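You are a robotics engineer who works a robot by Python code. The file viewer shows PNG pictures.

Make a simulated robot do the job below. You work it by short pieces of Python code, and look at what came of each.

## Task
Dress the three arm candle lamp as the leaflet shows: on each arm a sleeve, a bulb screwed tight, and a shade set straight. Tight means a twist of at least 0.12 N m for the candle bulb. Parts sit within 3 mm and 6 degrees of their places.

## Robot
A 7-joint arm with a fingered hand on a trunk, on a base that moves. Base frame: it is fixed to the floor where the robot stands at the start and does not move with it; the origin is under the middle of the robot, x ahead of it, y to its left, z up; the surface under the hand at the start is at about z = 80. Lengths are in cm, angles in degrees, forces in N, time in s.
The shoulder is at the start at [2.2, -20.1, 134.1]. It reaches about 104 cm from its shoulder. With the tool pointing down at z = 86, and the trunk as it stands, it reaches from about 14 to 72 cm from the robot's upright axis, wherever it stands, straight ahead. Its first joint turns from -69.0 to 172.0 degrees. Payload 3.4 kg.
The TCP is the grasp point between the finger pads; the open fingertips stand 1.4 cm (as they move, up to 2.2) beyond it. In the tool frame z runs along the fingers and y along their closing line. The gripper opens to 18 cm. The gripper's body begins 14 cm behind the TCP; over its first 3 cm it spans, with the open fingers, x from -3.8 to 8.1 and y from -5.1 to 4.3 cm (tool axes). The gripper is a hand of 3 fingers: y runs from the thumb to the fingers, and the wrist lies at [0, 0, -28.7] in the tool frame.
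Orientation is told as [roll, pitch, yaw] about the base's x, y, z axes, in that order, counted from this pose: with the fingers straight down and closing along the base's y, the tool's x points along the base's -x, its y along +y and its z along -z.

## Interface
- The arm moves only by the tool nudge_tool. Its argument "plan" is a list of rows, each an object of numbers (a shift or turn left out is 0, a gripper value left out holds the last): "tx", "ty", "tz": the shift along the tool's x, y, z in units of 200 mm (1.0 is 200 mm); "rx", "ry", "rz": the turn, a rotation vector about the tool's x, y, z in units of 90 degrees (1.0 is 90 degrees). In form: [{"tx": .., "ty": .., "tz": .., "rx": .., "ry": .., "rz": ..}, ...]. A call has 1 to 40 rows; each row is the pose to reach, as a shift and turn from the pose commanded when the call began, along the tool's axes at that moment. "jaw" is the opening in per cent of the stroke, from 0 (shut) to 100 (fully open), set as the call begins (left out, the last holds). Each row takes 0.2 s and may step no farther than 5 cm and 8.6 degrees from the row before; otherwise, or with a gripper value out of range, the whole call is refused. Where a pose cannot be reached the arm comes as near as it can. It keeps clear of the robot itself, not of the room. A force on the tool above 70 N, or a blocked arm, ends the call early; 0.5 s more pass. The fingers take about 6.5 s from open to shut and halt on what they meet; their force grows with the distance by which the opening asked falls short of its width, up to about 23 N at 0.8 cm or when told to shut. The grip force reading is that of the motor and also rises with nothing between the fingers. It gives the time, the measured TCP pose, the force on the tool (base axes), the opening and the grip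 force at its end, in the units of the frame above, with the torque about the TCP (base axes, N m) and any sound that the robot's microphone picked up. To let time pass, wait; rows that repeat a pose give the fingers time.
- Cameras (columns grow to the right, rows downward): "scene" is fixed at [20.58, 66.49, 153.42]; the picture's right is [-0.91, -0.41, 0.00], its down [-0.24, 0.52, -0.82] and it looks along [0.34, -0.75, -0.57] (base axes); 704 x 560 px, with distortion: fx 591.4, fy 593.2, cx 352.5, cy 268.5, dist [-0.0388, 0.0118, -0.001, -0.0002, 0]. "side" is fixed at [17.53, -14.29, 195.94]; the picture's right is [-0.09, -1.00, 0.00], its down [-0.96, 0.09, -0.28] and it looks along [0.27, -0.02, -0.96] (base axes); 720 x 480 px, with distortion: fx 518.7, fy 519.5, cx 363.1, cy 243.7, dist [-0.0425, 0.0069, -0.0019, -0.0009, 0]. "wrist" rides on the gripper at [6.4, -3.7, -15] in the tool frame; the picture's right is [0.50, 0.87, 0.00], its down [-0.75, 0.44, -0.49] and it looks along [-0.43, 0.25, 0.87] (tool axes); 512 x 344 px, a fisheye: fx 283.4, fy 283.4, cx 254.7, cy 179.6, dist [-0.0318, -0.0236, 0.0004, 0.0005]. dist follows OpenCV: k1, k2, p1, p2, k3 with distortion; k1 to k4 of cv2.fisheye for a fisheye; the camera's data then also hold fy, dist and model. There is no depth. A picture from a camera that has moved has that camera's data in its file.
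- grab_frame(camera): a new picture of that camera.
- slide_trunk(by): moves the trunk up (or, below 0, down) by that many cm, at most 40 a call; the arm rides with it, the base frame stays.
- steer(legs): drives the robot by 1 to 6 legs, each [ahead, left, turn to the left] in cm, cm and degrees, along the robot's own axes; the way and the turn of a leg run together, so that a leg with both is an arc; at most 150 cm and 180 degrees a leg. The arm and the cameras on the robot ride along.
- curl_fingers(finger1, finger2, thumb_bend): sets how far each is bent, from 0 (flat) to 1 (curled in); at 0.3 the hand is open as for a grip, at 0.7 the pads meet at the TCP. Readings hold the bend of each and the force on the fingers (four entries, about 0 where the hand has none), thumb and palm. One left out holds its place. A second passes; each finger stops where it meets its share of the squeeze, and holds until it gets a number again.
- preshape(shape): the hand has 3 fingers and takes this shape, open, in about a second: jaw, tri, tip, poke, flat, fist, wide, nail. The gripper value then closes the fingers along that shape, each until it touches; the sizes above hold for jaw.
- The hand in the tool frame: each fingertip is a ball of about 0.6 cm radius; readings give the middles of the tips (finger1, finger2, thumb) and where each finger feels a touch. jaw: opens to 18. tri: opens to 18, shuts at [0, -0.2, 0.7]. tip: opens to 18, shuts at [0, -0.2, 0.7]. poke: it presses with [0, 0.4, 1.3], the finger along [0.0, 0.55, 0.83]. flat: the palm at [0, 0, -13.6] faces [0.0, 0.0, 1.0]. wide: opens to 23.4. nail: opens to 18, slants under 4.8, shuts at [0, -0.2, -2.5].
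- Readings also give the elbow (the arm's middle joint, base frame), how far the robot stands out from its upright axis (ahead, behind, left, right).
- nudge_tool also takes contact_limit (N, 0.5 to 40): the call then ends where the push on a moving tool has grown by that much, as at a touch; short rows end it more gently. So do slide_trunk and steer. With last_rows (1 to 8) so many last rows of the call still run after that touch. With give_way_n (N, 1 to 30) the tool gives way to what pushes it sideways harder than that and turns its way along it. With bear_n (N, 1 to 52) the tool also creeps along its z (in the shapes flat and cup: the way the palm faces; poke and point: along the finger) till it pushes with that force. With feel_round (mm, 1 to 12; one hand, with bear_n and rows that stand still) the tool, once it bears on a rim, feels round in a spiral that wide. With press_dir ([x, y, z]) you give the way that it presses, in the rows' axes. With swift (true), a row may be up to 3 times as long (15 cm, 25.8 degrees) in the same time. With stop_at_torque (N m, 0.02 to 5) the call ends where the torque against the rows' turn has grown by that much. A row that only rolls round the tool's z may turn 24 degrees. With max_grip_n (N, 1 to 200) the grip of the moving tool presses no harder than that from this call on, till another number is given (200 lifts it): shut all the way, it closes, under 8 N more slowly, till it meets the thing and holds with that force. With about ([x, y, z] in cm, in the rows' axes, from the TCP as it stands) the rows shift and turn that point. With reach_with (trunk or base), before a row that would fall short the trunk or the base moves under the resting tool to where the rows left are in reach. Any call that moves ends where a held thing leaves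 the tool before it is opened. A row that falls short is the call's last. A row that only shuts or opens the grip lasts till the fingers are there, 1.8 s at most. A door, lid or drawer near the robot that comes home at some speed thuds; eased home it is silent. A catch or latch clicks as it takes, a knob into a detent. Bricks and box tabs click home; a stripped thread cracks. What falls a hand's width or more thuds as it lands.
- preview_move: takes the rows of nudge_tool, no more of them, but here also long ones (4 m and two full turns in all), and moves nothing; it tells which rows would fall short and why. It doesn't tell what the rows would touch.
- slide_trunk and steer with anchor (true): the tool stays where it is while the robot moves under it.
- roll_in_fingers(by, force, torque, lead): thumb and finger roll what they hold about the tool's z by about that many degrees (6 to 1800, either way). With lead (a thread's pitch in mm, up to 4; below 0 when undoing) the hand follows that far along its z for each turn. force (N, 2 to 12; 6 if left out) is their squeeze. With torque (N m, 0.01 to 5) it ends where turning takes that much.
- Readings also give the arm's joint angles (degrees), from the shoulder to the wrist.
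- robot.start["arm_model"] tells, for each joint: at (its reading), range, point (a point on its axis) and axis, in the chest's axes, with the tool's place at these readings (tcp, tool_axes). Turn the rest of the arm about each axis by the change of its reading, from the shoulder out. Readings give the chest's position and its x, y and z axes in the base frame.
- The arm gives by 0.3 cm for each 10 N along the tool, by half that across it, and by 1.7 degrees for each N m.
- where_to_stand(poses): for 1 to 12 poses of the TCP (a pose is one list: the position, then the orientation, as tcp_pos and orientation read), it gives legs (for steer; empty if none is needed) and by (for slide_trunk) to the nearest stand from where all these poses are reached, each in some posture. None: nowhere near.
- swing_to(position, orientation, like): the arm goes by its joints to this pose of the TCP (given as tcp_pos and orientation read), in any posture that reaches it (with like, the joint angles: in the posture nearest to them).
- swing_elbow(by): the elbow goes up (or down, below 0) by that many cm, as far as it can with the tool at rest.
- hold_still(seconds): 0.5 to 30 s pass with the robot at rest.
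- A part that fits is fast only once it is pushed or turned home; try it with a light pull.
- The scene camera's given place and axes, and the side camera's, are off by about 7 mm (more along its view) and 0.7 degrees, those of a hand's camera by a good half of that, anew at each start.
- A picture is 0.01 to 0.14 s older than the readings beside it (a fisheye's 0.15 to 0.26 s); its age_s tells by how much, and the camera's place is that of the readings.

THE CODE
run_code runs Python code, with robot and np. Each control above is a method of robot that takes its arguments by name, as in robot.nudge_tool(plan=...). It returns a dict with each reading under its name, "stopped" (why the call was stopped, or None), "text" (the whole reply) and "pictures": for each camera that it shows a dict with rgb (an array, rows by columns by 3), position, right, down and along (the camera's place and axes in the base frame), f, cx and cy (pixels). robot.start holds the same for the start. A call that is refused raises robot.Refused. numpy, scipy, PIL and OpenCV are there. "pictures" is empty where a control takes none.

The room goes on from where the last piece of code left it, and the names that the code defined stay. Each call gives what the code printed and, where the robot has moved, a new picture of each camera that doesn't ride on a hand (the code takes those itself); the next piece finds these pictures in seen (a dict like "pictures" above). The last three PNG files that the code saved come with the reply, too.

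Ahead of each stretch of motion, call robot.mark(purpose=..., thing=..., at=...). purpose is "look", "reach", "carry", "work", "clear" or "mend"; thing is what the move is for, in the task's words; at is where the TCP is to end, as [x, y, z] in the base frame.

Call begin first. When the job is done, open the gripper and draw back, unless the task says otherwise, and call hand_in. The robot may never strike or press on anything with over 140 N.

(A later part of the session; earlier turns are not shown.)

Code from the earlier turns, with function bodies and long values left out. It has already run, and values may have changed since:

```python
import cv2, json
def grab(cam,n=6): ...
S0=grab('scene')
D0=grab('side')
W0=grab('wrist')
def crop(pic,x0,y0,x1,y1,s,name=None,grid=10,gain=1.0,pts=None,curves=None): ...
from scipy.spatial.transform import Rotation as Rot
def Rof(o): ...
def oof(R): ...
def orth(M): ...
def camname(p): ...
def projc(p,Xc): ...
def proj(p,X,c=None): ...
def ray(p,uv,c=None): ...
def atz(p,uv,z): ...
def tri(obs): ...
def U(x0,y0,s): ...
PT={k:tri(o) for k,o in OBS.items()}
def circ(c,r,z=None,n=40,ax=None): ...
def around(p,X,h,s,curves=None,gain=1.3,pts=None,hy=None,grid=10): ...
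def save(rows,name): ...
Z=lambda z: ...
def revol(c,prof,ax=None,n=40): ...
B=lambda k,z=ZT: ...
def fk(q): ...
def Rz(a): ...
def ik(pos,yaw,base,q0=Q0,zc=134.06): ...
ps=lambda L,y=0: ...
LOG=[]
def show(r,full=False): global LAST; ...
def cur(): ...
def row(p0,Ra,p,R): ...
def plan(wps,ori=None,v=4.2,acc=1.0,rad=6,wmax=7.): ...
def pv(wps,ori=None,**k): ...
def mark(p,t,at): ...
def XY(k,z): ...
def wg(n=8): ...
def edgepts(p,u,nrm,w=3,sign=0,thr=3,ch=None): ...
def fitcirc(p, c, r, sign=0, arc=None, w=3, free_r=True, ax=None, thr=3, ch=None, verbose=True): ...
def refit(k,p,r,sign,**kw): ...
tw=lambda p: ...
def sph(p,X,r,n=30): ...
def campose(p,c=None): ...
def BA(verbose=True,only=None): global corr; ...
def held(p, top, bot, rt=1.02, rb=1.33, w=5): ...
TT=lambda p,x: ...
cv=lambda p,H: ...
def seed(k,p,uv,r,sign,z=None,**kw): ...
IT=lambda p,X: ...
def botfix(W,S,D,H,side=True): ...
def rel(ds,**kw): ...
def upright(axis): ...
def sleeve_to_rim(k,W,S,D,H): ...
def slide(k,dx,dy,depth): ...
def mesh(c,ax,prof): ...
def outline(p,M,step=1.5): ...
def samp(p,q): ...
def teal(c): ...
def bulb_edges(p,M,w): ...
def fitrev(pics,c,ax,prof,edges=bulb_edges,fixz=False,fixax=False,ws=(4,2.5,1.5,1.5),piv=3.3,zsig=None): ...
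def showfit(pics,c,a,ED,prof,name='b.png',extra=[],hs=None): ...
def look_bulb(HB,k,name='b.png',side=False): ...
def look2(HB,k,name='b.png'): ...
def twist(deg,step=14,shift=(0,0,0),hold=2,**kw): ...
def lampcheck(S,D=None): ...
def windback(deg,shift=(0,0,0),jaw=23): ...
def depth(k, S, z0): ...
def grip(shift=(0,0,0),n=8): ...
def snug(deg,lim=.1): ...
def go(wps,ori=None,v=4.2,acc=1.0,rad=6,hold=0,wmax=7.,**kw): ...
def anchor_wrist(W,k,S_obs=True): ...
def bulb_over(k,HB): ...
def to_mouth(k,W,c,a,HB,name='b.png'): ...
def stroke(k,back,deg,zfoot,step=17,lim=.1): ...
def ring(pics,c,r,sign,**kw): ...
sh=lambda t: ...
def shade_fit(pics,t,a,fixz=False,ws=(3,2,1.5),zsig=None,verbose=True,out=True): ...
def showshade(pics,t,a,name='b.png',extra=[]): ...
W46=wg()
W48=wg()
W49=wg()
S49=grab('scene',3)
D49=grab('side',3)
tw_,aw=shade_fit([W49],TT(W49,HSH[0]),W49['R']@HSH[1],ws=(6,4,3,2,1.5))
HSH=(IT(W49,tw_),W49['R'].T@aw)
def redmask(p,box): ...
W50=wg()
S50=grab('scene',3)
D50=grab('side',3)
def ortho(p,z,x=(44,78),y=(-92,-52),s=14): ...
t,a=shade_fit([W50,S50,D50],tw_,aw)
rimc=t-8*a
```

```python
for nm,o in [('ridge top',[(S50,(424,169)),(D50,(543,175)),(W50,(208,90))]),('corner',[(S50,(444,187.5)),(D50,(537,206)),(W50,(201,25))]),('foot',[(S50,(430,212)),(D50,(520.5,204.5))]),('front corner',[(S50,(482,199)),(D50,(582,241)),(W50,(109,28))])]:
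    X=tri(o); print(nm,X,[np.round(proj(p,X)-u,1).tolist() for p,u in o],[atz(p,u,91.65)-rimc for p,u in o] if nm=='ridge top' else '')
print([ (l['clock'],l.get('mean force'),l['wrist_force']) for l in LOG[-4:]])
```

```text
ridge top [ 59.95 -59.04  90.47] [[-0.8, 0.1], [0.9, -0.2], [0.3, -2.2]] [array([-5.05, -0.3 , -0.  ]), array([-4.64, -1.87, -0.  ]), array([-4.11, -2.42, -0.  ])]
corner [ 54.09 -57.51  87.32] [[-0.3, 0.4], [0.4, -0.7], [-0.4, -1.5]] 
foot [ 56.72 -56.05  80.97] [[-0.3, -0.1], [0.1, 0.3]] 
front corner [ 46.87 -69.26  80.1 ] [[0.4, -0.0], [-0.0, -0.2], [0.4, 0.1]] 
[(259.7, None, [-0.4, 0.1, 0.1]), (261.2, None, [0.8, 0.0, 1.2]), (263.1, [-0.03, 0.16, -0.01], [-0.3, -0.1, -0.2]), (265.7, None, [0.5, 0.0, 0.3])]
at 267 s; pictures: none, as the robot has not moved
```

```python
p0,Ra=cur()
go([p0+[.3,-1,4]],None,v=1.6,acc=.6,hold=2)
def clothlook(name='a.png'):
    grab('wrist',8); W=wg(); S=grab('scene',3); D=grab('side',3)
    save([[crop(S,365,105,505,235,4.4,gain=1.5),crop(D,505,120,650,250,4.4,gain=1.3)],[crop(W,60,0,380,230,2.4,gain=1.3,grid=20)]],name); return W,S,D
W51,S51,D51=clothlook()
```

```text
clock: 268.4 | tcp_pos: [64.23, -57.71, 103.58] | orientation: [-0.1, -0.1, -55.0] | wrist_force: [-0.2, -0.1, 0.3] | mean force: [-0.13, -0.09, -0.36] | moment: [0.0, 0.01, 0.0] | finger_gap: 5.16 | grasp_force: 6.0 | bend: [0.59, 0.59, 0.58] | finger forces: [6.0, 4.8, 0.1, 0.0, 5.8, 0.0] | fingertips: [[2.83, 1.62, 0.7], [-2.68, 1.66, 0.68], [-0.04, -3.19, 0.65]] | touch: [[2.55, 1.4, 0.67], [-2.46, 1.29, 0.73], [0.1, -2.72, 0.69]] | joint angles: [73.6, 120.6, -84.3, 103.5, 95.8, -79.7, -21.9] | joints allow a turn about the tool's z of: [190.0, -150.0]
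at 269 s; pictures: scene, side, a.png
```

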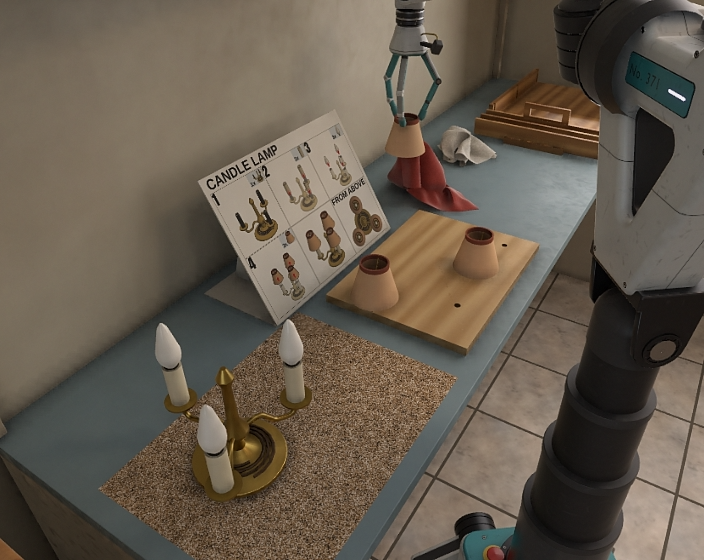

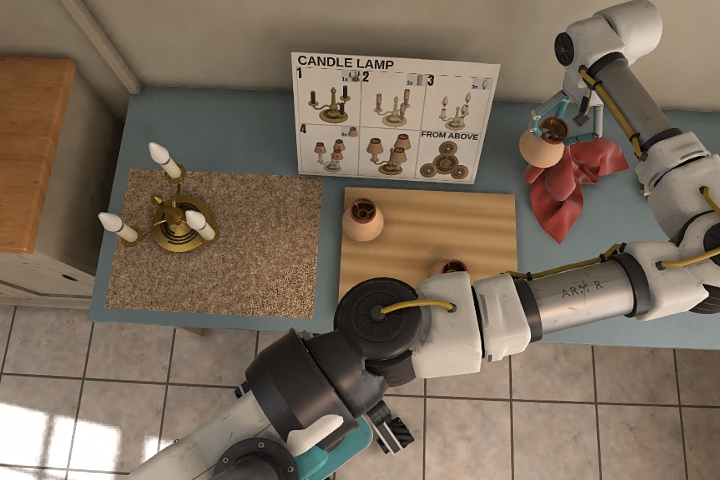

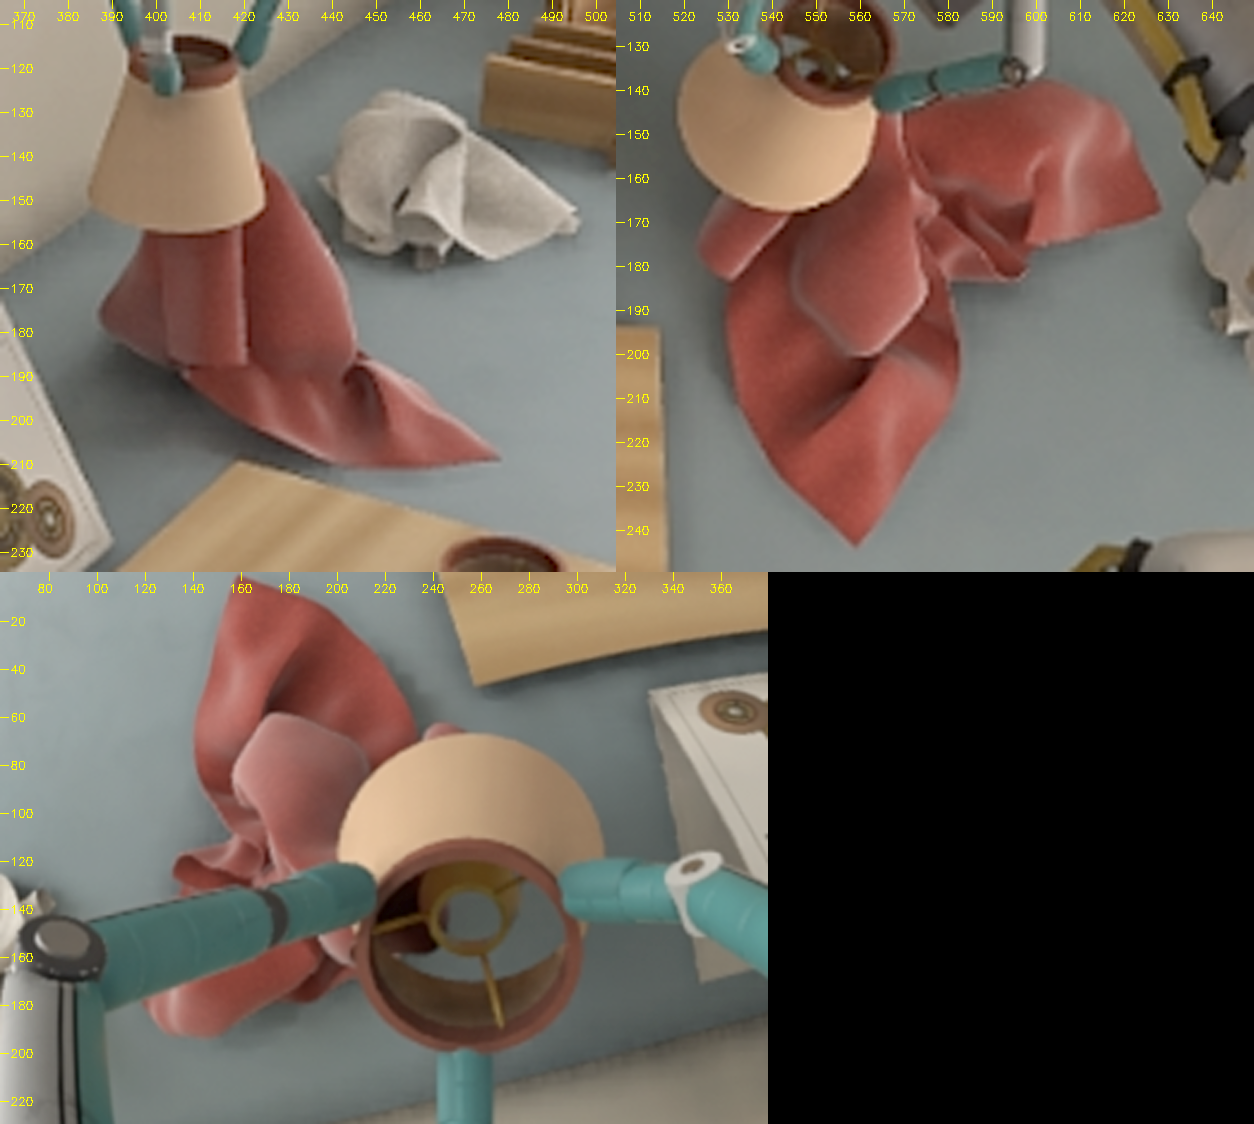

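```python
W52=wg(24); t,a=shade_fit([W52,S51,D51],TT(W52,HSH[0]),W52['R']@HSH[1]); rimc=t-8*a
az=np.radians(np.arange(210,331,15)); rp=rimc+4.62*np.stack([np.cos(az),np.sin(az),0*az],1)
save([[crop(W52,175,95,260,190,7,gain=2.2),crop(W52,175,95,260,190,7,gain=2.2,pts=proj(W52,rp))],[crop(W48,175,95,260,190,7,gain=2.2),crop(W50,175,95,260,190,7,gain=2.2)]],'a.png')
save([[crop(S51,375,120,460,205,7,gain=2,pts=proj(S51,rp)),crop(D51,510,110,595,195,7,gain=1.6,pts=proj(D51,rp))]],'b.png')
```

```text
top [ 64.22 -57.7  103.69] cup [ 64.24 -57.67 101.09] lean [-0.38 -0.8 ] [194, 152, 73, 8, 57, 22] med 0.30
at 269 s; pictures: a.png, b.png
```

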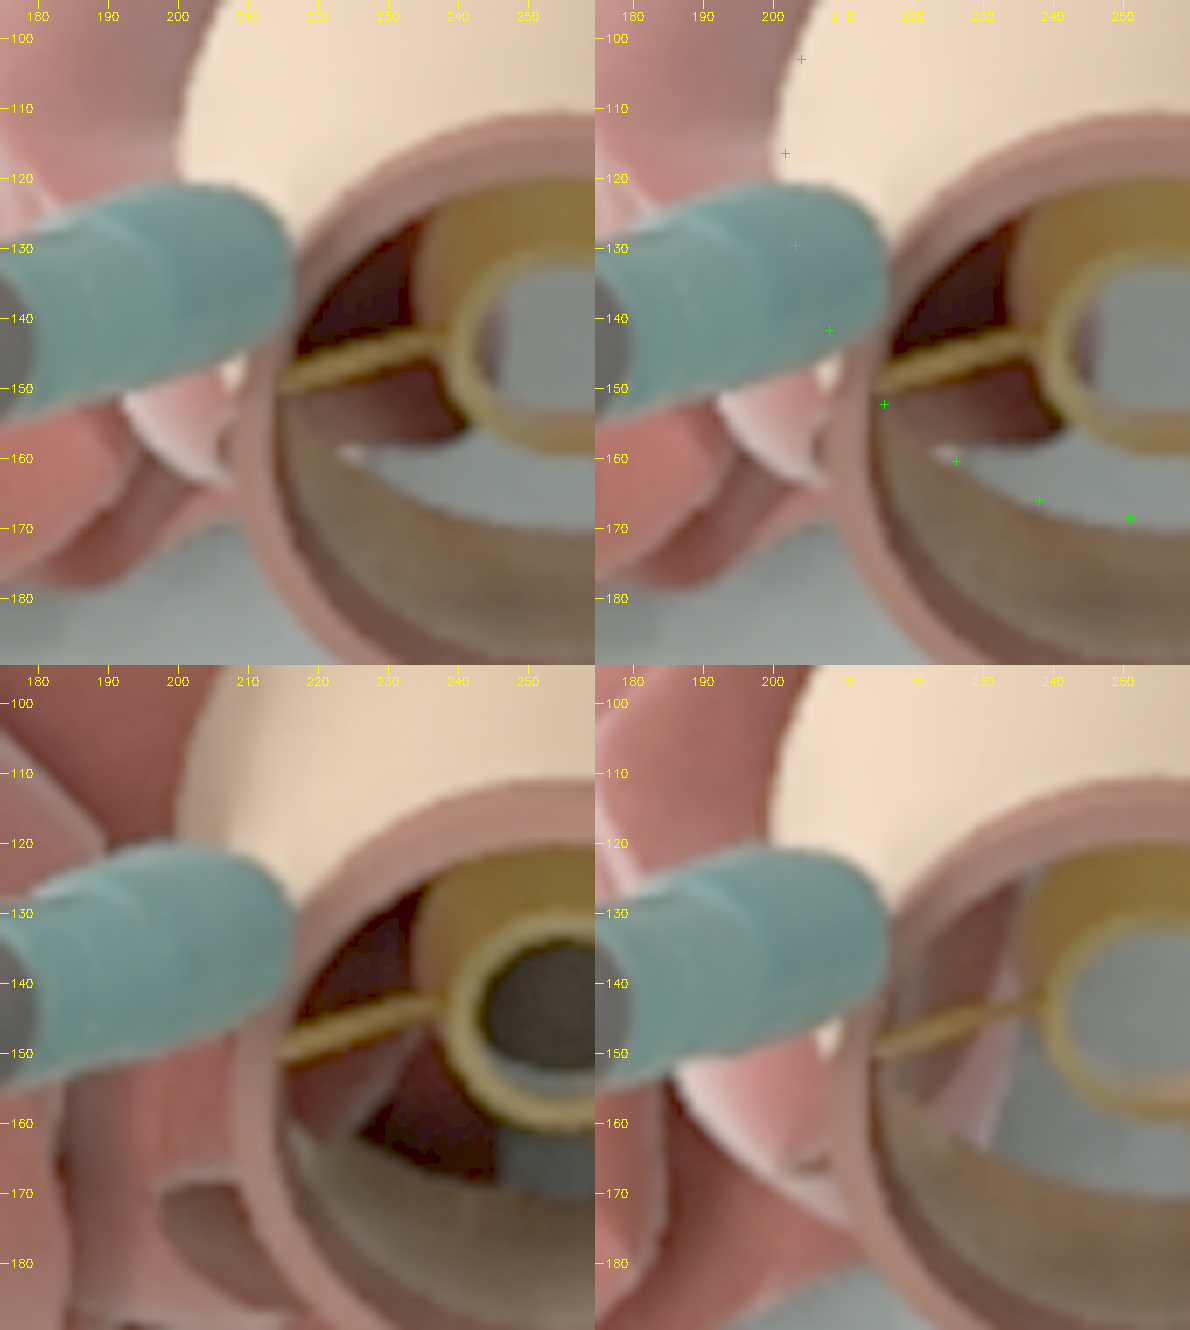

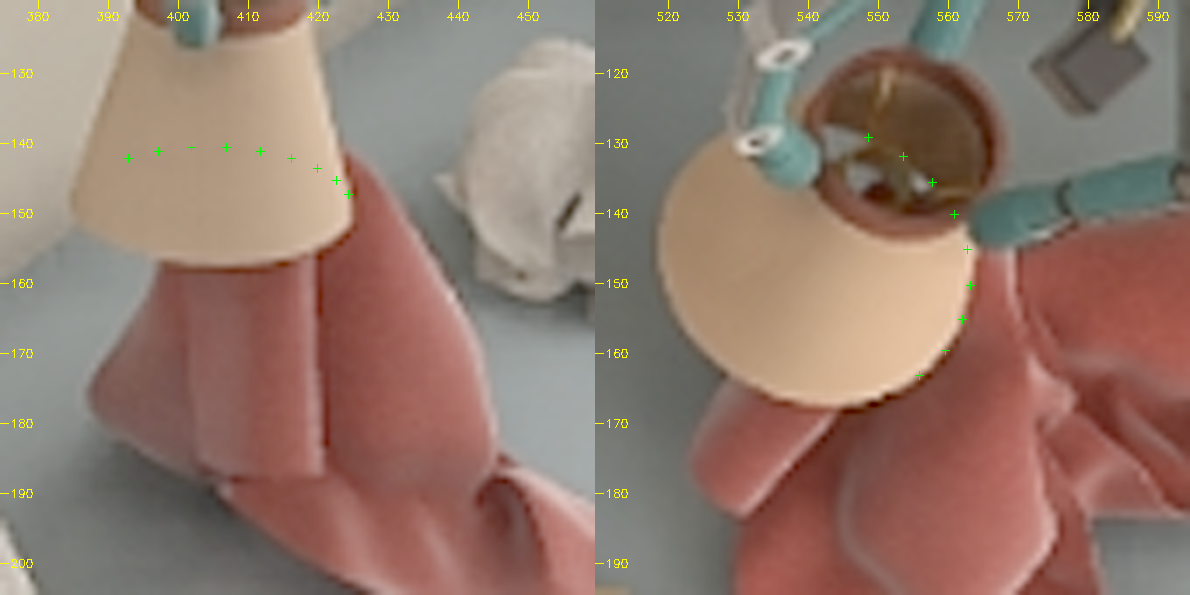

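```python
def posepath(fn,n,hold=0,ease=3,**kw):
    p0,Ra=cur(); st=np.array([min(i+1,n-i,ease) for i in range(n)],float); ss=np.cumsum(st)/st.sum()
    rows=[row(p0,Ra,*fn(s)) for s in ss]; rows+=[rows[-1]]*hold
    t=robot.preview_move(plan=rows)['text']
    if not t.startswith('every row'): raise RuntimeError(t)
    return show(robot.nudge_tool(plan=rows,**kw))
def tilt(az,deg): d=np.radians(az); return Rot.from_rotvec(np.array([-np.sin(d),np.cos(d),0])*deg,degrees=True).as_matrix()
p0,Ra=cur(); sn=rimc+4.5*np.array([np.cos(np.radians(280)),np.sin(np.radians(280)),0]); SN=Ra.T@(sn-p0); sn1=np.array([68,-67,97.5]); print(sn,SN)
def fn(s):
    R=tilt(280-90*s,40*s)@Rz(-90*s)@Ra; return sn+(sn1-sn)*s-R@SN,R
mark('mend','shade',fn(1)[0])
posepath(fn,16,hold=4)
W53,S53,D53=clothlook()
```

```text
[ 65.06 -62.02  95.69] [-3.99 -1.78  7.9 ]
clock: 274.4 | tcp_pos: [66.4, -67.07, 106.55] | orientation: [19.1, 35.5, -138.8] | wrist_force: [0.3, -0.3, -0.4] | mean force: [0.14, -0.03, -0.35] | moment: [0.01, 0.02, 0.01] | finger_gap: 5.15 | grasp_force: 5.8 | bend: [0.59, 0.59, 0.58] | finger forces: [5.9, 5.2, 0.0, 0.0, 5.8, 0.0] | fingertips: [[2.83, 1.62, 0.7], [-2.68, 1.66, 0.68], [-0.04, -3.19, 0.65]] | touch: [[2.56, 1.4, 0.71], [-2.41, 1.29, 0.7], [0.09, -2.86, 0.76]] | joint angles: [81.4, 137.9, -94.3, 98.9, 113.4, -42.1, 35.8] | joints allow a turn about the tool's z of: [170.0, -210.0]
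at 275 s; pictures: scene, side, a.png
```

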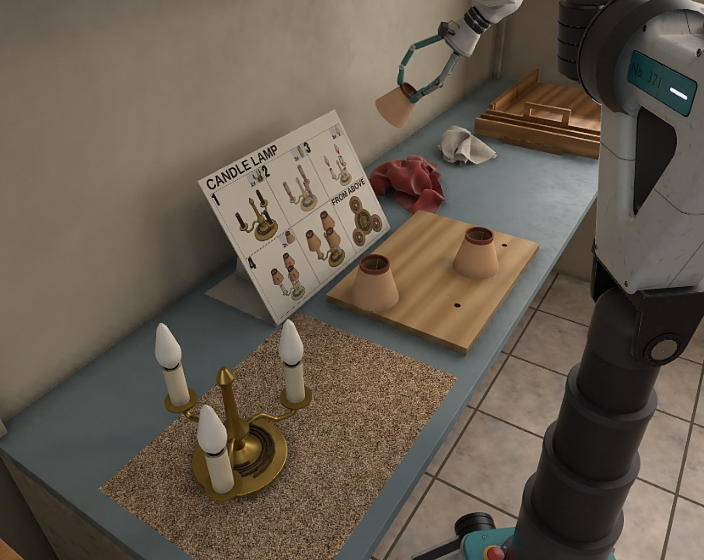

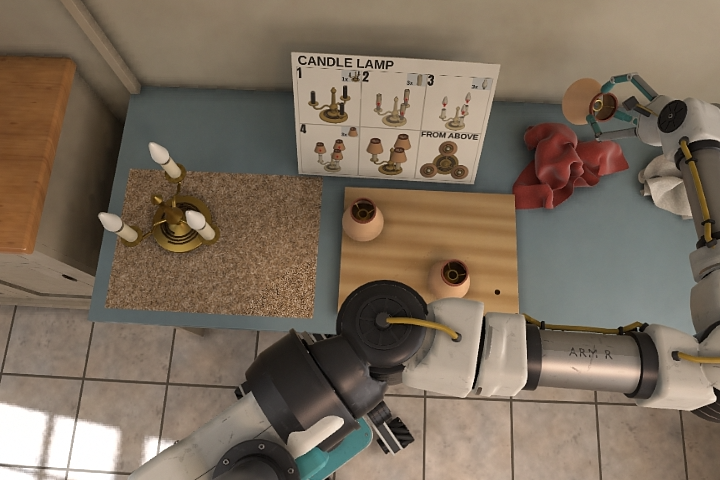

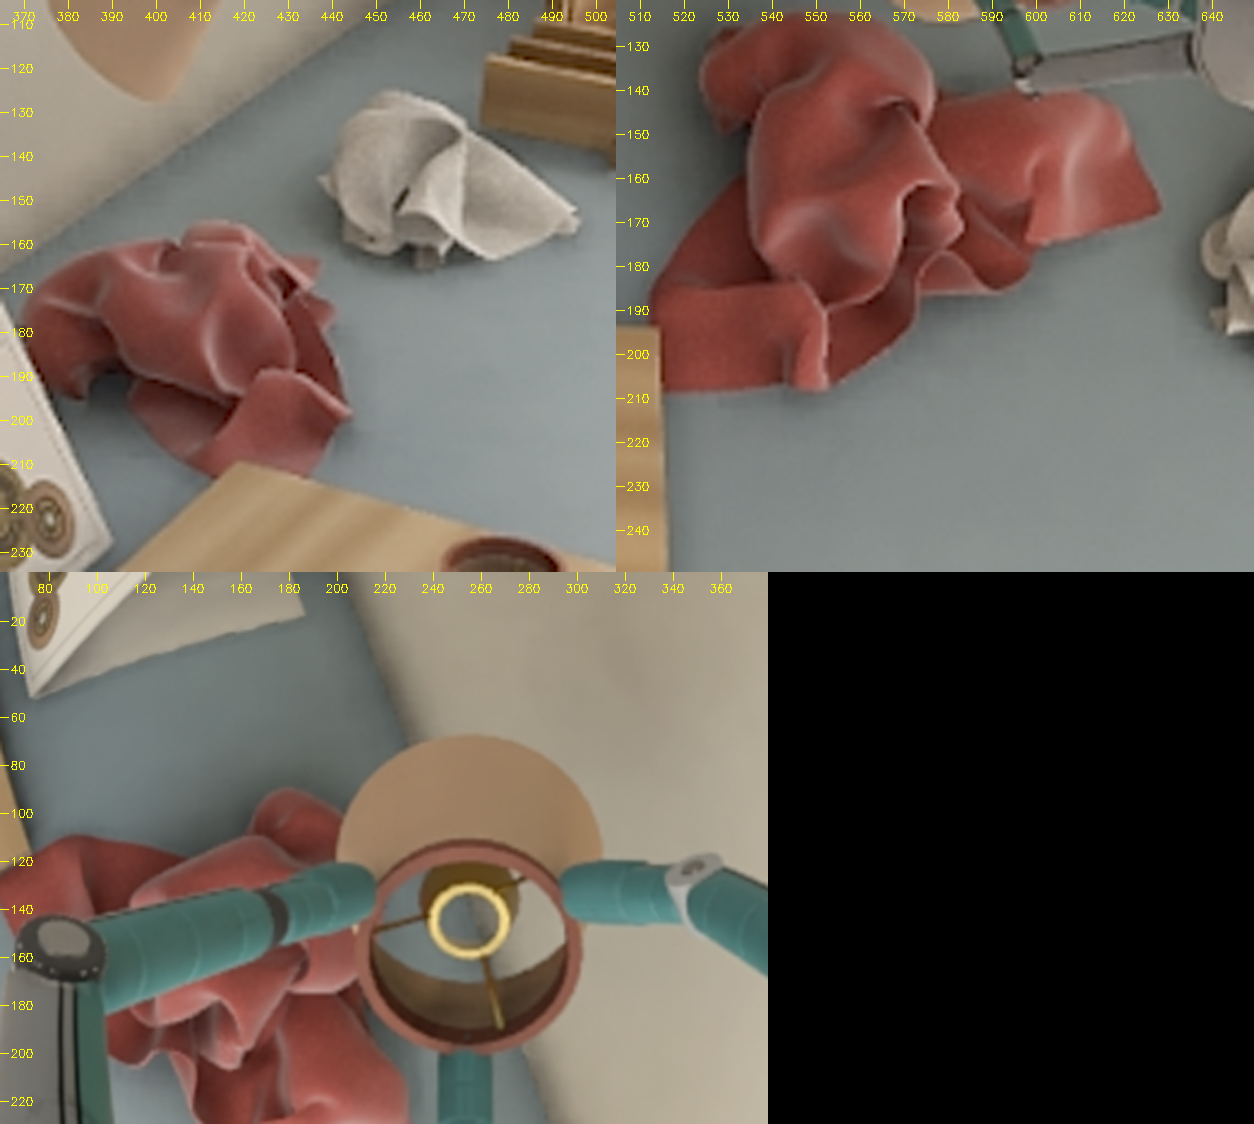

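```python
def omask(p,z):
    im=ortho(p,z,s=10,x=(44,80),y=(-92,-50)).astype(float); m=((im[...,0]>1.35*im[...,1])&(im[...,1]<1.22*im[...,2]+4)&(im[...,0]>25)).astype(np.uint8)
    m=cv2.morphologyEx(cv2.morphologyEx(m,cv2.MORPH_CLOSE,np.ones((7,7))),cv2.MORPH_OPEN,np.ones((11,11))); return im.astype(np.uint8),m
cen=lambda m:(80-np.nonzero(m)[0].mean()/10,-50-np.nonzero(m)[1].mean()/10,m.sum()/100)
i0,m0=omask(D0,82.7); i1,m1=omask(D53,82.7); print(cen(m0),cen(m1))
hid=np.array([atz(W48,u,81) for u in[(227,76),(246,169),(228,195)]]); print(hid)
poly=np.array([[60,-60],hid[0,:2],hid[1,:2],hid[2,:2],[69,-66],[60,-66]]); m0b=m0.copy(); cv2.fillPoly(m0b,[np.stack([(-50-poly[:,1])*10,(80-poly[:,0])*10],1).astype(np.int32)],1); print('with hidden part',cen(m0b))
save([[i0,i1],[np.stack([m0b*255,m1*255,m0*0],2),ortho(W46,82.7,s=10,x=(44,80),y=(-92,-50))]],'a.png')
tw_,aw=shade_fit([W53],TT(W53,HSH[0]),W53['R']@HSH[1],ws=(4,3,2,1.5)); print(IT(W53,tw_),np.degrees((W53['R'].T@aw)[:2]))
```

```text
(np.float64(64.2019936337745), np.float64(-71.50806248952924), np.float64(238.76)) (np.float64(65.38543873805867), np.float64(-67.43654371762501), np.float64(384.17))
[[ 61.07 -60.22  81.  ]
 [ 69.21 -63.28  81.  ]
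 [ 70.89 -66.35  81.  ]]
with hidden part (np.float64(64.27987382674257), np.float64(-70.801330973996), np.float64(259.96))
  top [ 66.45 -67.17 106.5 ] cup [ 68.11 -66.9  104.51] lean [-47.83  -7.86] [186, 146] med 0.16
[-0.05  0.1   0.06] [-0.18 -0.84]
at 275 s; pictures: a.png
```

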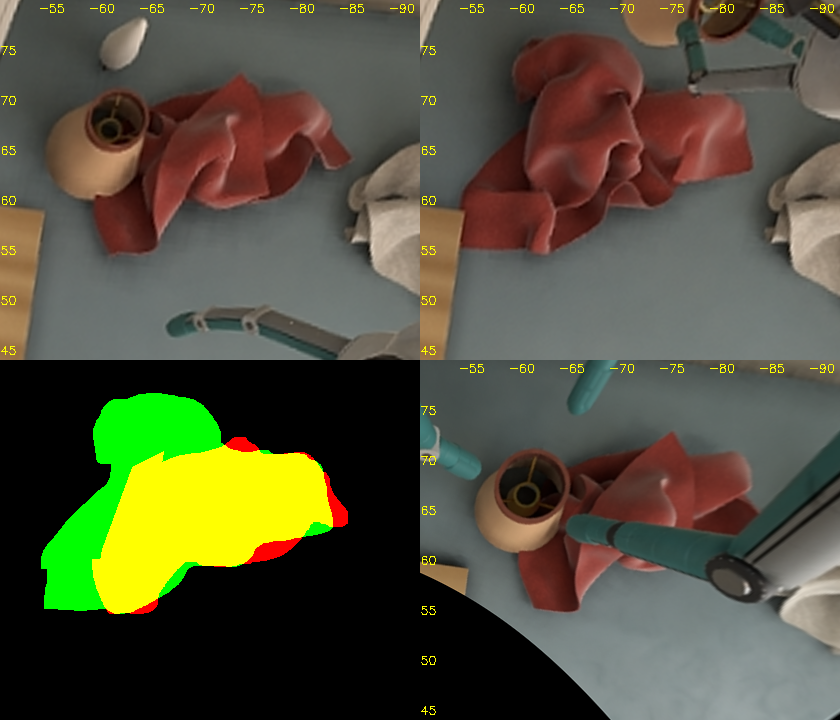

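```python
def curve(wps,rad=6):
    W=[np.array(w,float) for w in wps]; pts=[W[0]]
    for i in range(1,len(W)-1):
        a,b,c=W[i-1:i+2]; la,lc=np.linalg.norm(a-b),np.linalg.norm(c-b); s=b+(a-b)/la*min(rad,la*.5); e=b+(c-b)/lc*min(rad,lc*.5)
        pts+=[(1-t)**2*s+2*t*(1-t)*b+t*t*e for t in np.linspace(0,1,15)]
    pts=np.array(pts+[W[-1]]); d=np.r_[0,np.cumsum(np.linalg.norm(np.diff(pts,axis=0),axis=1)+1e-9)]
    return lambda s:np.array([np.interp(s*d[-1],d,pts[:,j]) for j in range(3)])
p0,Ra=cur(); Ru=tilt(190,-40)@Ra; print(oof(Ru)); Re=Rof([0,0,0]); Re=upright(Re@HSH[1])@Re; wv=Rot.from_matrix(Re@Ru.T).as_rotvec()
cv_=curve([p0,[62,-52,108],[64,-20,111],[68,10,113.5],XY('A',112.5)])
def fn(s): return cv_(s),tilt(190,40*max(0,1-s/.35))@Rot.from_rotvec(wv*s).as_matrix()@Ru
mark('carry','shade',XY('A',103.3))
posepath(fn,27,ease=4)
def shade_over(k,HSH):
    W=wg(); S=grab('scene',3); D=grab('side',3)
    t,a=shade_fit([W],TT(W,HSH[0]),W['R']@HSH[1],ws=(5,3,2,1.5)); H=(IT(W,t),W['R'].T@a); print('  in tool',H[0],np.degrees(H[1][:2]),'cup from axis',(t-2.6*a-PT[k]))
    t2,a2=shade_fit([W,S],t,a); print('  w+s cup from axis',t2-2.6*a2-PT[k])
    t3,a3=shade_fit([S,D],t,a,zsig=.1); print('  s+d cup from axis',t3-2.6*a3-PT[k])
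    showshade([W,S,D],t2,a2,extra=[circ(PT[k]+Z(2.2),1.72),circ(PT[k]-Z(7),2.38)]); return W,S,D,t2,a2,H
W54,S54,D54,t,a,HSH=shade_over('A',HSH)
```

```text
[  -0.35   -0.16 -145.06]
clock: 281.4 | tcp_pos: [69.13, 22.8, 112.4] | orientation: [-0.7, -0.6, 0.0] | wrist_force: [0.8, -0.3, -1.0] | moment: [-0.04, 0.03, 0.03] | finger_gap: 5.16 | grasp_force: 5.9 | bend: [0.58, 0.59, 0.58] | finger forces: [5.6, 5.1, 0.0, 0.0, 5.5, 0.0] | fingertips: [[2.83, 1.62, 0.7], [-2.68, 1.66, 0.68], [-0.04, -3.19, 0.65]] | touch: [[2.54, 1.46, 0.73], [-2.36, 1.29, 0.81], [0.13, -2.72, 0.73]] | joint angles: [91.0, 28.2, -80.1, 94.0, 90.5, -101.1, 6.1] | joints allow a turn about the tool's z of: [160.0, -170.0]
  top [ 69.05  22.69 112.49] cup [ 69.09  22.7  109.89] lean [-1.02 -0.23] [185, 124] med 0.19
  in tool [ 0.08 -0.11 -0.09] [ 0.42 -0.93] cup from axis [-0.16 -0.11 15.2 ]
  top [ 69.28  22.8  112.19] cup [ 69.25  22.8  109.59] lean [0.64 0.06] [178, 88, 123, 24] med 0.24
  w+s cup from axis [-0.   -0.01 14.89]
  top [ 69.15  22.8  112.19] cup [ 69.19  22.83 109.59] lean [-0.85 -0.66] [134, 28, 96, 30] med 0.30
  s+d cup from axis [-0.07  0.02 14.9 ]
at 281 s; pictures: scene, side, b.png
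```

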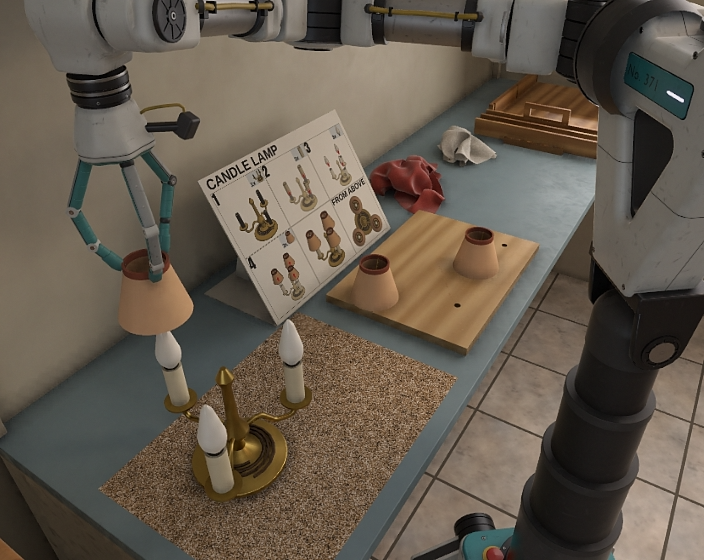

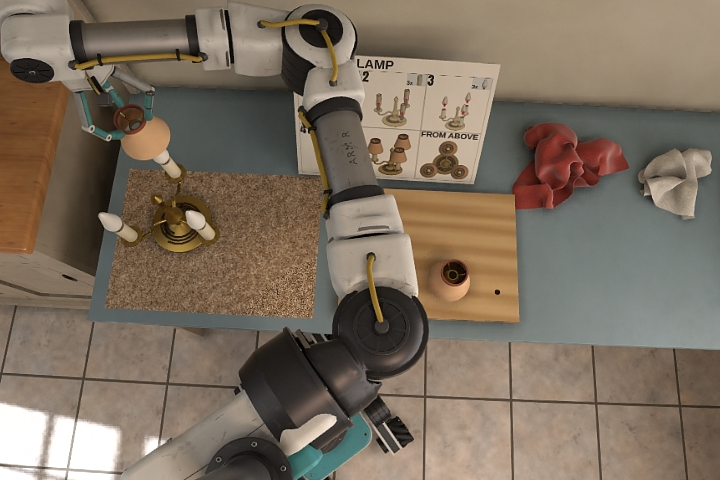

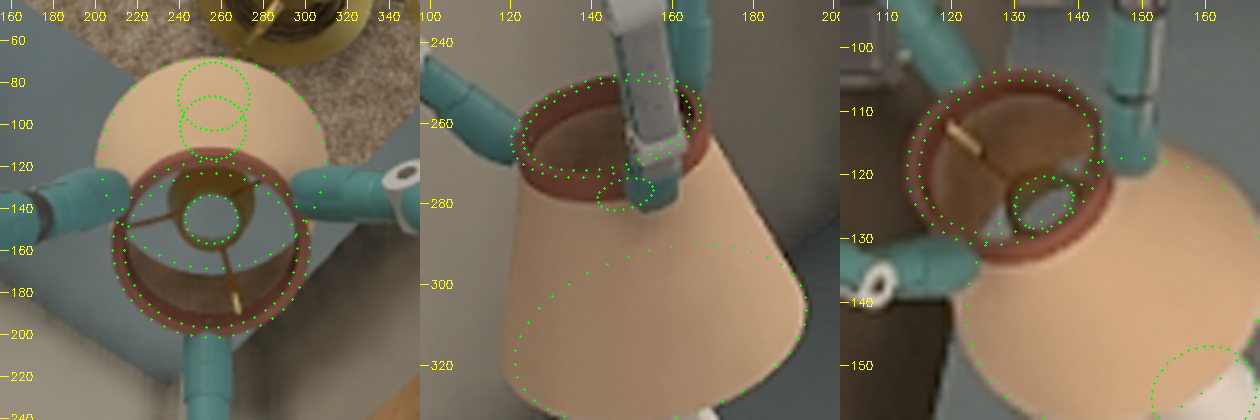

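```python
p0,_=cur()
go([[p0[0]+.1,p0[1]+.02,104.8]],[-.7,0,0],v=1.8,acc=.6)
W55,S55,D55,t,a,HSH=shade_over('A',HSH)
def cupview(W,k,H,name='a.png'):
    t=TT(W,H[0]); a=W['R']@H[1]; save([[around(W,t-2.6*a,32,10,[circ(t-2.6*a,.85,ax=a)],pts=PT[k]+Z(7.55))]],name)
cupview(W55,'A',HSH)
```

```text
clock: 283.2 | tcp_pos: [69.15, 22.63, 104.66] | orientation: [-0.6, 0.1, 0.0] | wrist_force: [0.0, -0.1, 0.5] | moment: [-0.01, 0.0, -0.02] | finger_gap: 5.16 | grasp_force: 6.4 | bend: [0.58, 0.59, 0.58] | finger forces: [5.6, 5.1, 0.0, 0.0, 5.7, 0.0] | fingertips: [[2.83, 1.62, 0.7], [-2.68, 1.66, 0.68], [-0.04, -3.19, 0.65]] | touch: [[2.53, 1.42, 0.74], [-2.41, 1.38, 0.75], [0.09, -2.77, 0.66]] | joint angles: [85.6, 28.9, -83.8, 94.4, 86.1, -94.9, 5.3] | joints allow a turn about the tool's z of: [170.0, -170.0]
  top [ 69.18  22.73 104.75] cup [ 69.18  22.76 102.15] lean [-0.08 -0.64] [197, 129] med 0.29
  in tool [-0.03  0.1  -0.09] [ 0.18 -1.24] cup from axis [-0.07 -0.05  7.45]
  top [ 69.34  22.82 104.53] cup [ 69.29  22.83 101.93] lean [ 1.11 -0.18] [189, 99, 126, 21] med 0.23
  w+s cup from axis [0.03 0.02 7.23]
  top [ 69.19  22.69 104.5 ] cup [ 69.19  22.76 101.9 ] lean [-0.17 -1.64] [137, 37, 82, 33] med 0.32
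  s+d cup from axis [-0.06 -0.05  7.2 ]
at 283 s; pictures: scene, side, b.png, a.png
```

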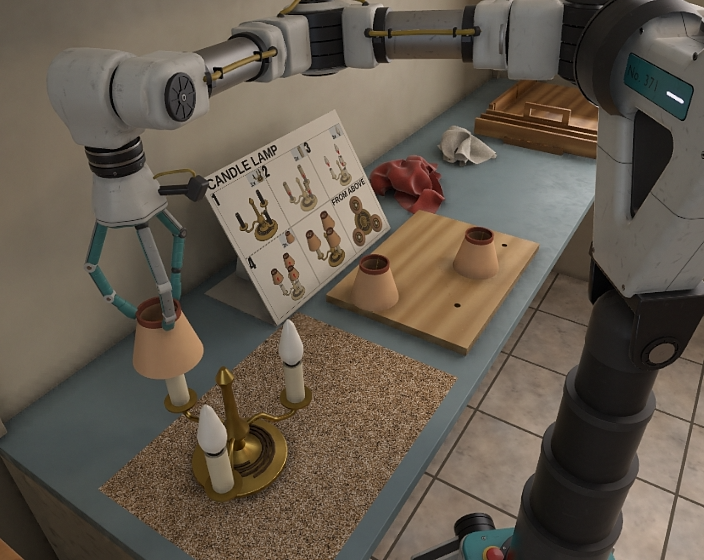

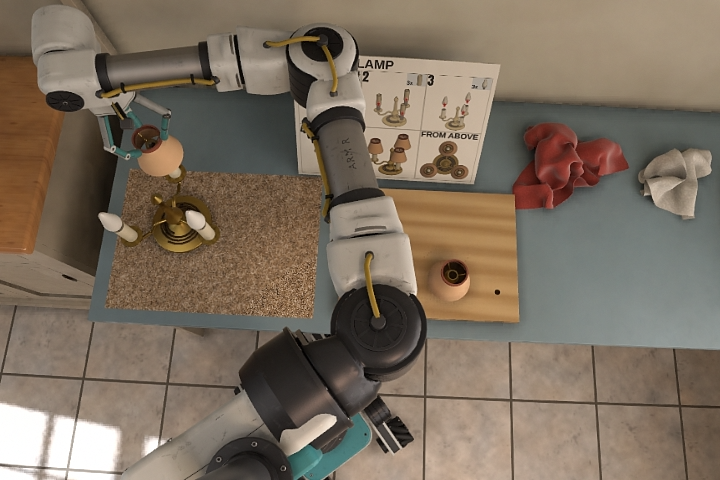

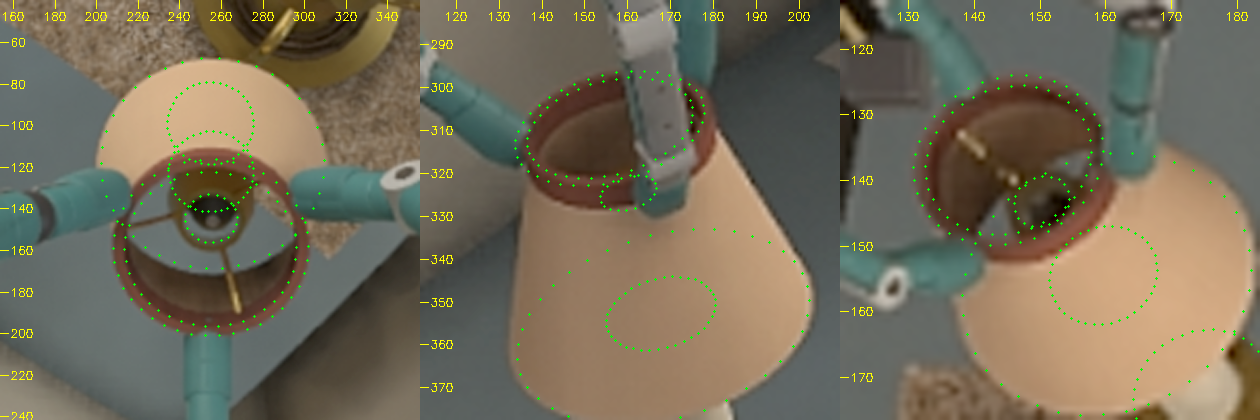

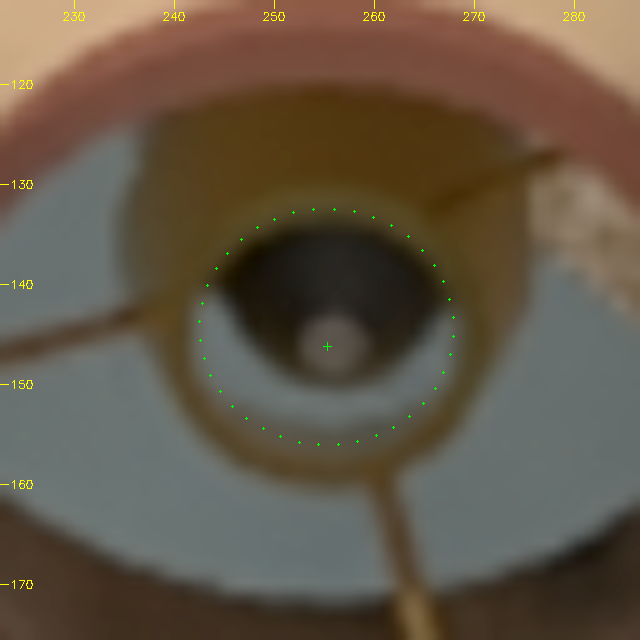

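```python
rel([[.02,.04,-z] for z in np.arange(.2,2.5,.17)],contact_limit=3)
W56,S56,D56,t,a,HSH=shade_over('A',HSH); cupview(W56,'A',HSH)
```

```text
clock: 286.1 | tcp_pos: [69.27, 22.83, 103.14] | orientation: [-0.7, 0.1, 0.0] | wrist_force: [-0.4, 0.5, 1.5] | moment: [-0.05, 0.03, -0.03] | finger_gap: 5.17 | grasp_force: 5.8 | bend: [0.59, 0.59, 0.58] | finger forces: [6.3, 4.9, 0.0, 0.0, 6.2, 0.1] | fingertips: [[2.83, 1.62, 0.7], [-2.68, 1.66, 0.68], [-0.04, -3.19, 0.65]] | touch: [[2.56, 1.35, 0.72], [-2.35, 1.3, 0.74], [0.05, -2.75, 0.66]] | joint angles: [84.3, 28.7, -84.2, 93.9, 84.9, -93.9, 5.0] | joints allow a turn about the tool's z of: [170.0, -170.0] | stopped in row 12: the force on the tool changed by as much as was asked; the commanded pose now lies on the row's line, as far along as the tool got
  top [ 69.14  22.79 103.28] cup [ 69.11  22.78 100.68] lean [0.61 0.13] [204, 127] med 0.25
  in tool [ 0.13 -0.04 -0.14] [-0.51 -0.57] cup from axis [-0.14 -0.03  5.98]
  top [ 69.31  22.87 103.06] cup [ 69.22  22.86 100.46] lean [1.92 0.21] [184, 94, 115, 41] med 0.21
  w+s cup from axis [-0.03  0.05  5.76]
  top [ 69.26  22.77 102.97] cup [ 69.22  22.79 100.37] lean [ 0.92 -0.49] [126, 41, 86, 29] med 0.36
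  s+d cup from axis [-0.04 -0.02  5.67]
at 286 s; pictures: scene, side, b.png, a.png
```

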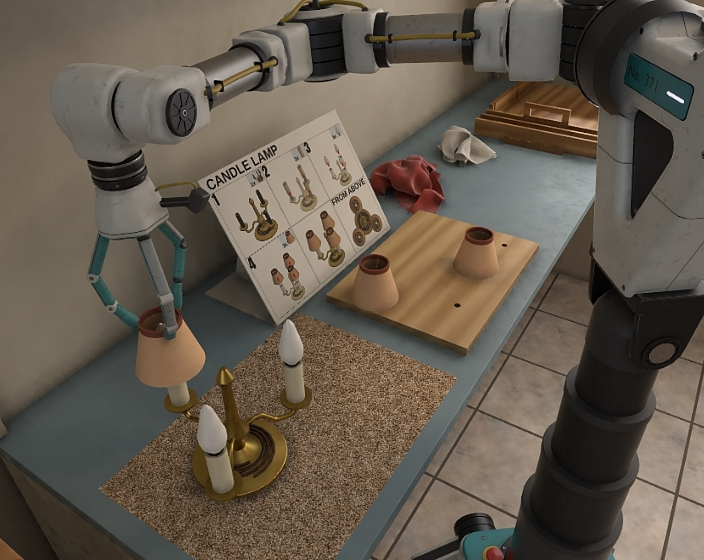

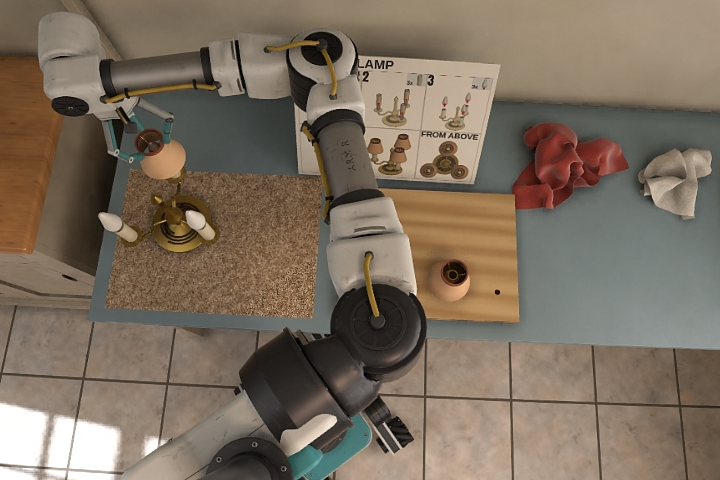

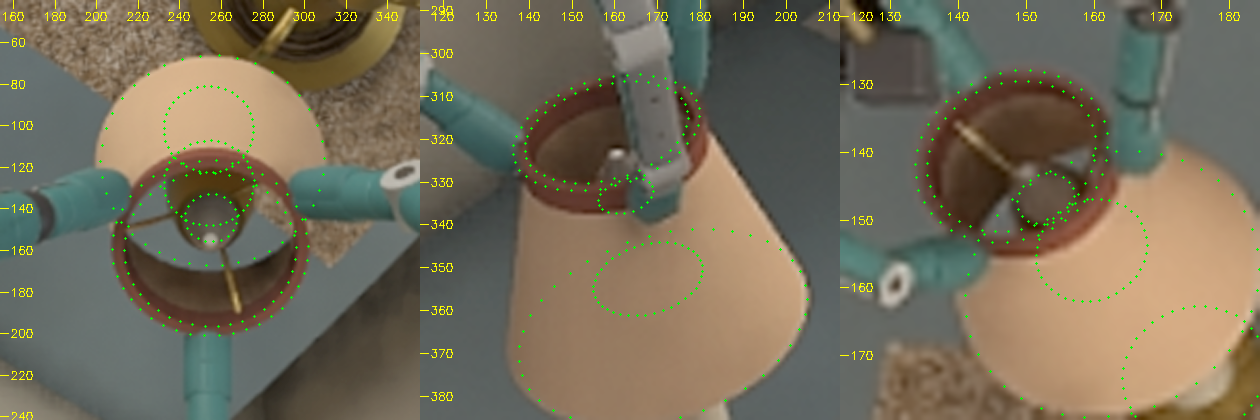

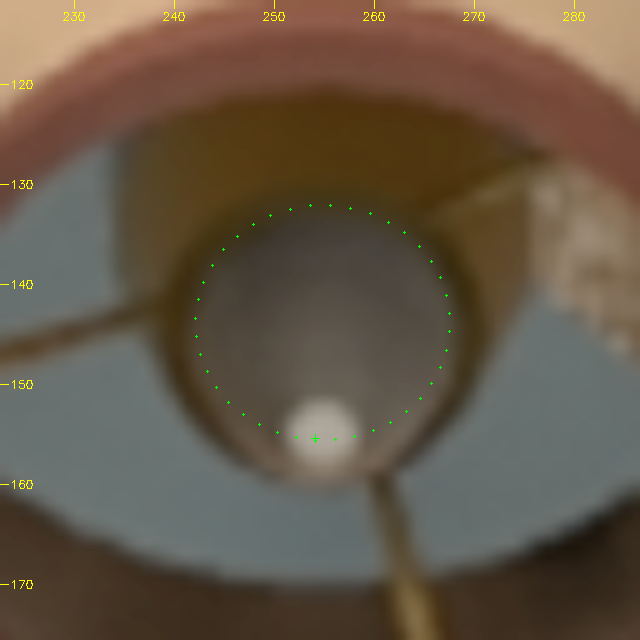

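```python
rel([[0,0,-z] for z in(.07,.14,.2,.2,.2)],contact_limit=4.5)
S57=grab('scene',3)
def shift(p,q,box):
    x0,y0,x1,y1=box; f=lambda I:(I['f32'][y0:y1,x0:x1,0]-I['f32'][y0:y1,x0:x1,2]).astype(np.float32)
    cc,M=cv2.findTransformECC(f(p),f(q),np.eye(2,3,dtype=np.float32),cv2.MOTION_TRANSLATION); return M[:,2],cc
print('shade',shift(S56,S57,(128,345,212,392)),'pan',shift(S56,S57,(160,392,200,418)))
```

```text
clock: 287.4 | tcp_pos: [69.28, 22.84, 103.1] | orientation: [-0.6, 0.1, 0.0] | wrist_force: [-0.2, -0.4, 3.3] | mean force: [-0.36, 0.1, 3.56] | moment: [-0.05, 0.03, -0.01] | finger_gap: 5.17 | grasp_force: 6.2 | bend: [0.59, 0.59, 0.58] | finger forces: [6.5, 4.7, 0.0, 0.0, 6.4, 0.0] | fingertips: [[2.83, 1.62, 0.7], [-2.68, 1.66, 0.68], [-0.04, -3.19, 0.65]] | touch: [[2.47, 1.49, 0.69], [-2.45, 1.28, 0.73], [0.13, -2.78, 0.68]] | joint angles: [84.2, 28.7, -84.2, 93.8, 84.9, -93.8, 4.9] | joints allow a turn about the tool's z of: [170.0, -170.0]
shade (array([0.03, 0.04], dtype=float32), 0.9999062377017688) pan (array([-0.03, -0.01], dtype=float32), 0.9998578949305049)
at 287 s; pictures: scene, side
```

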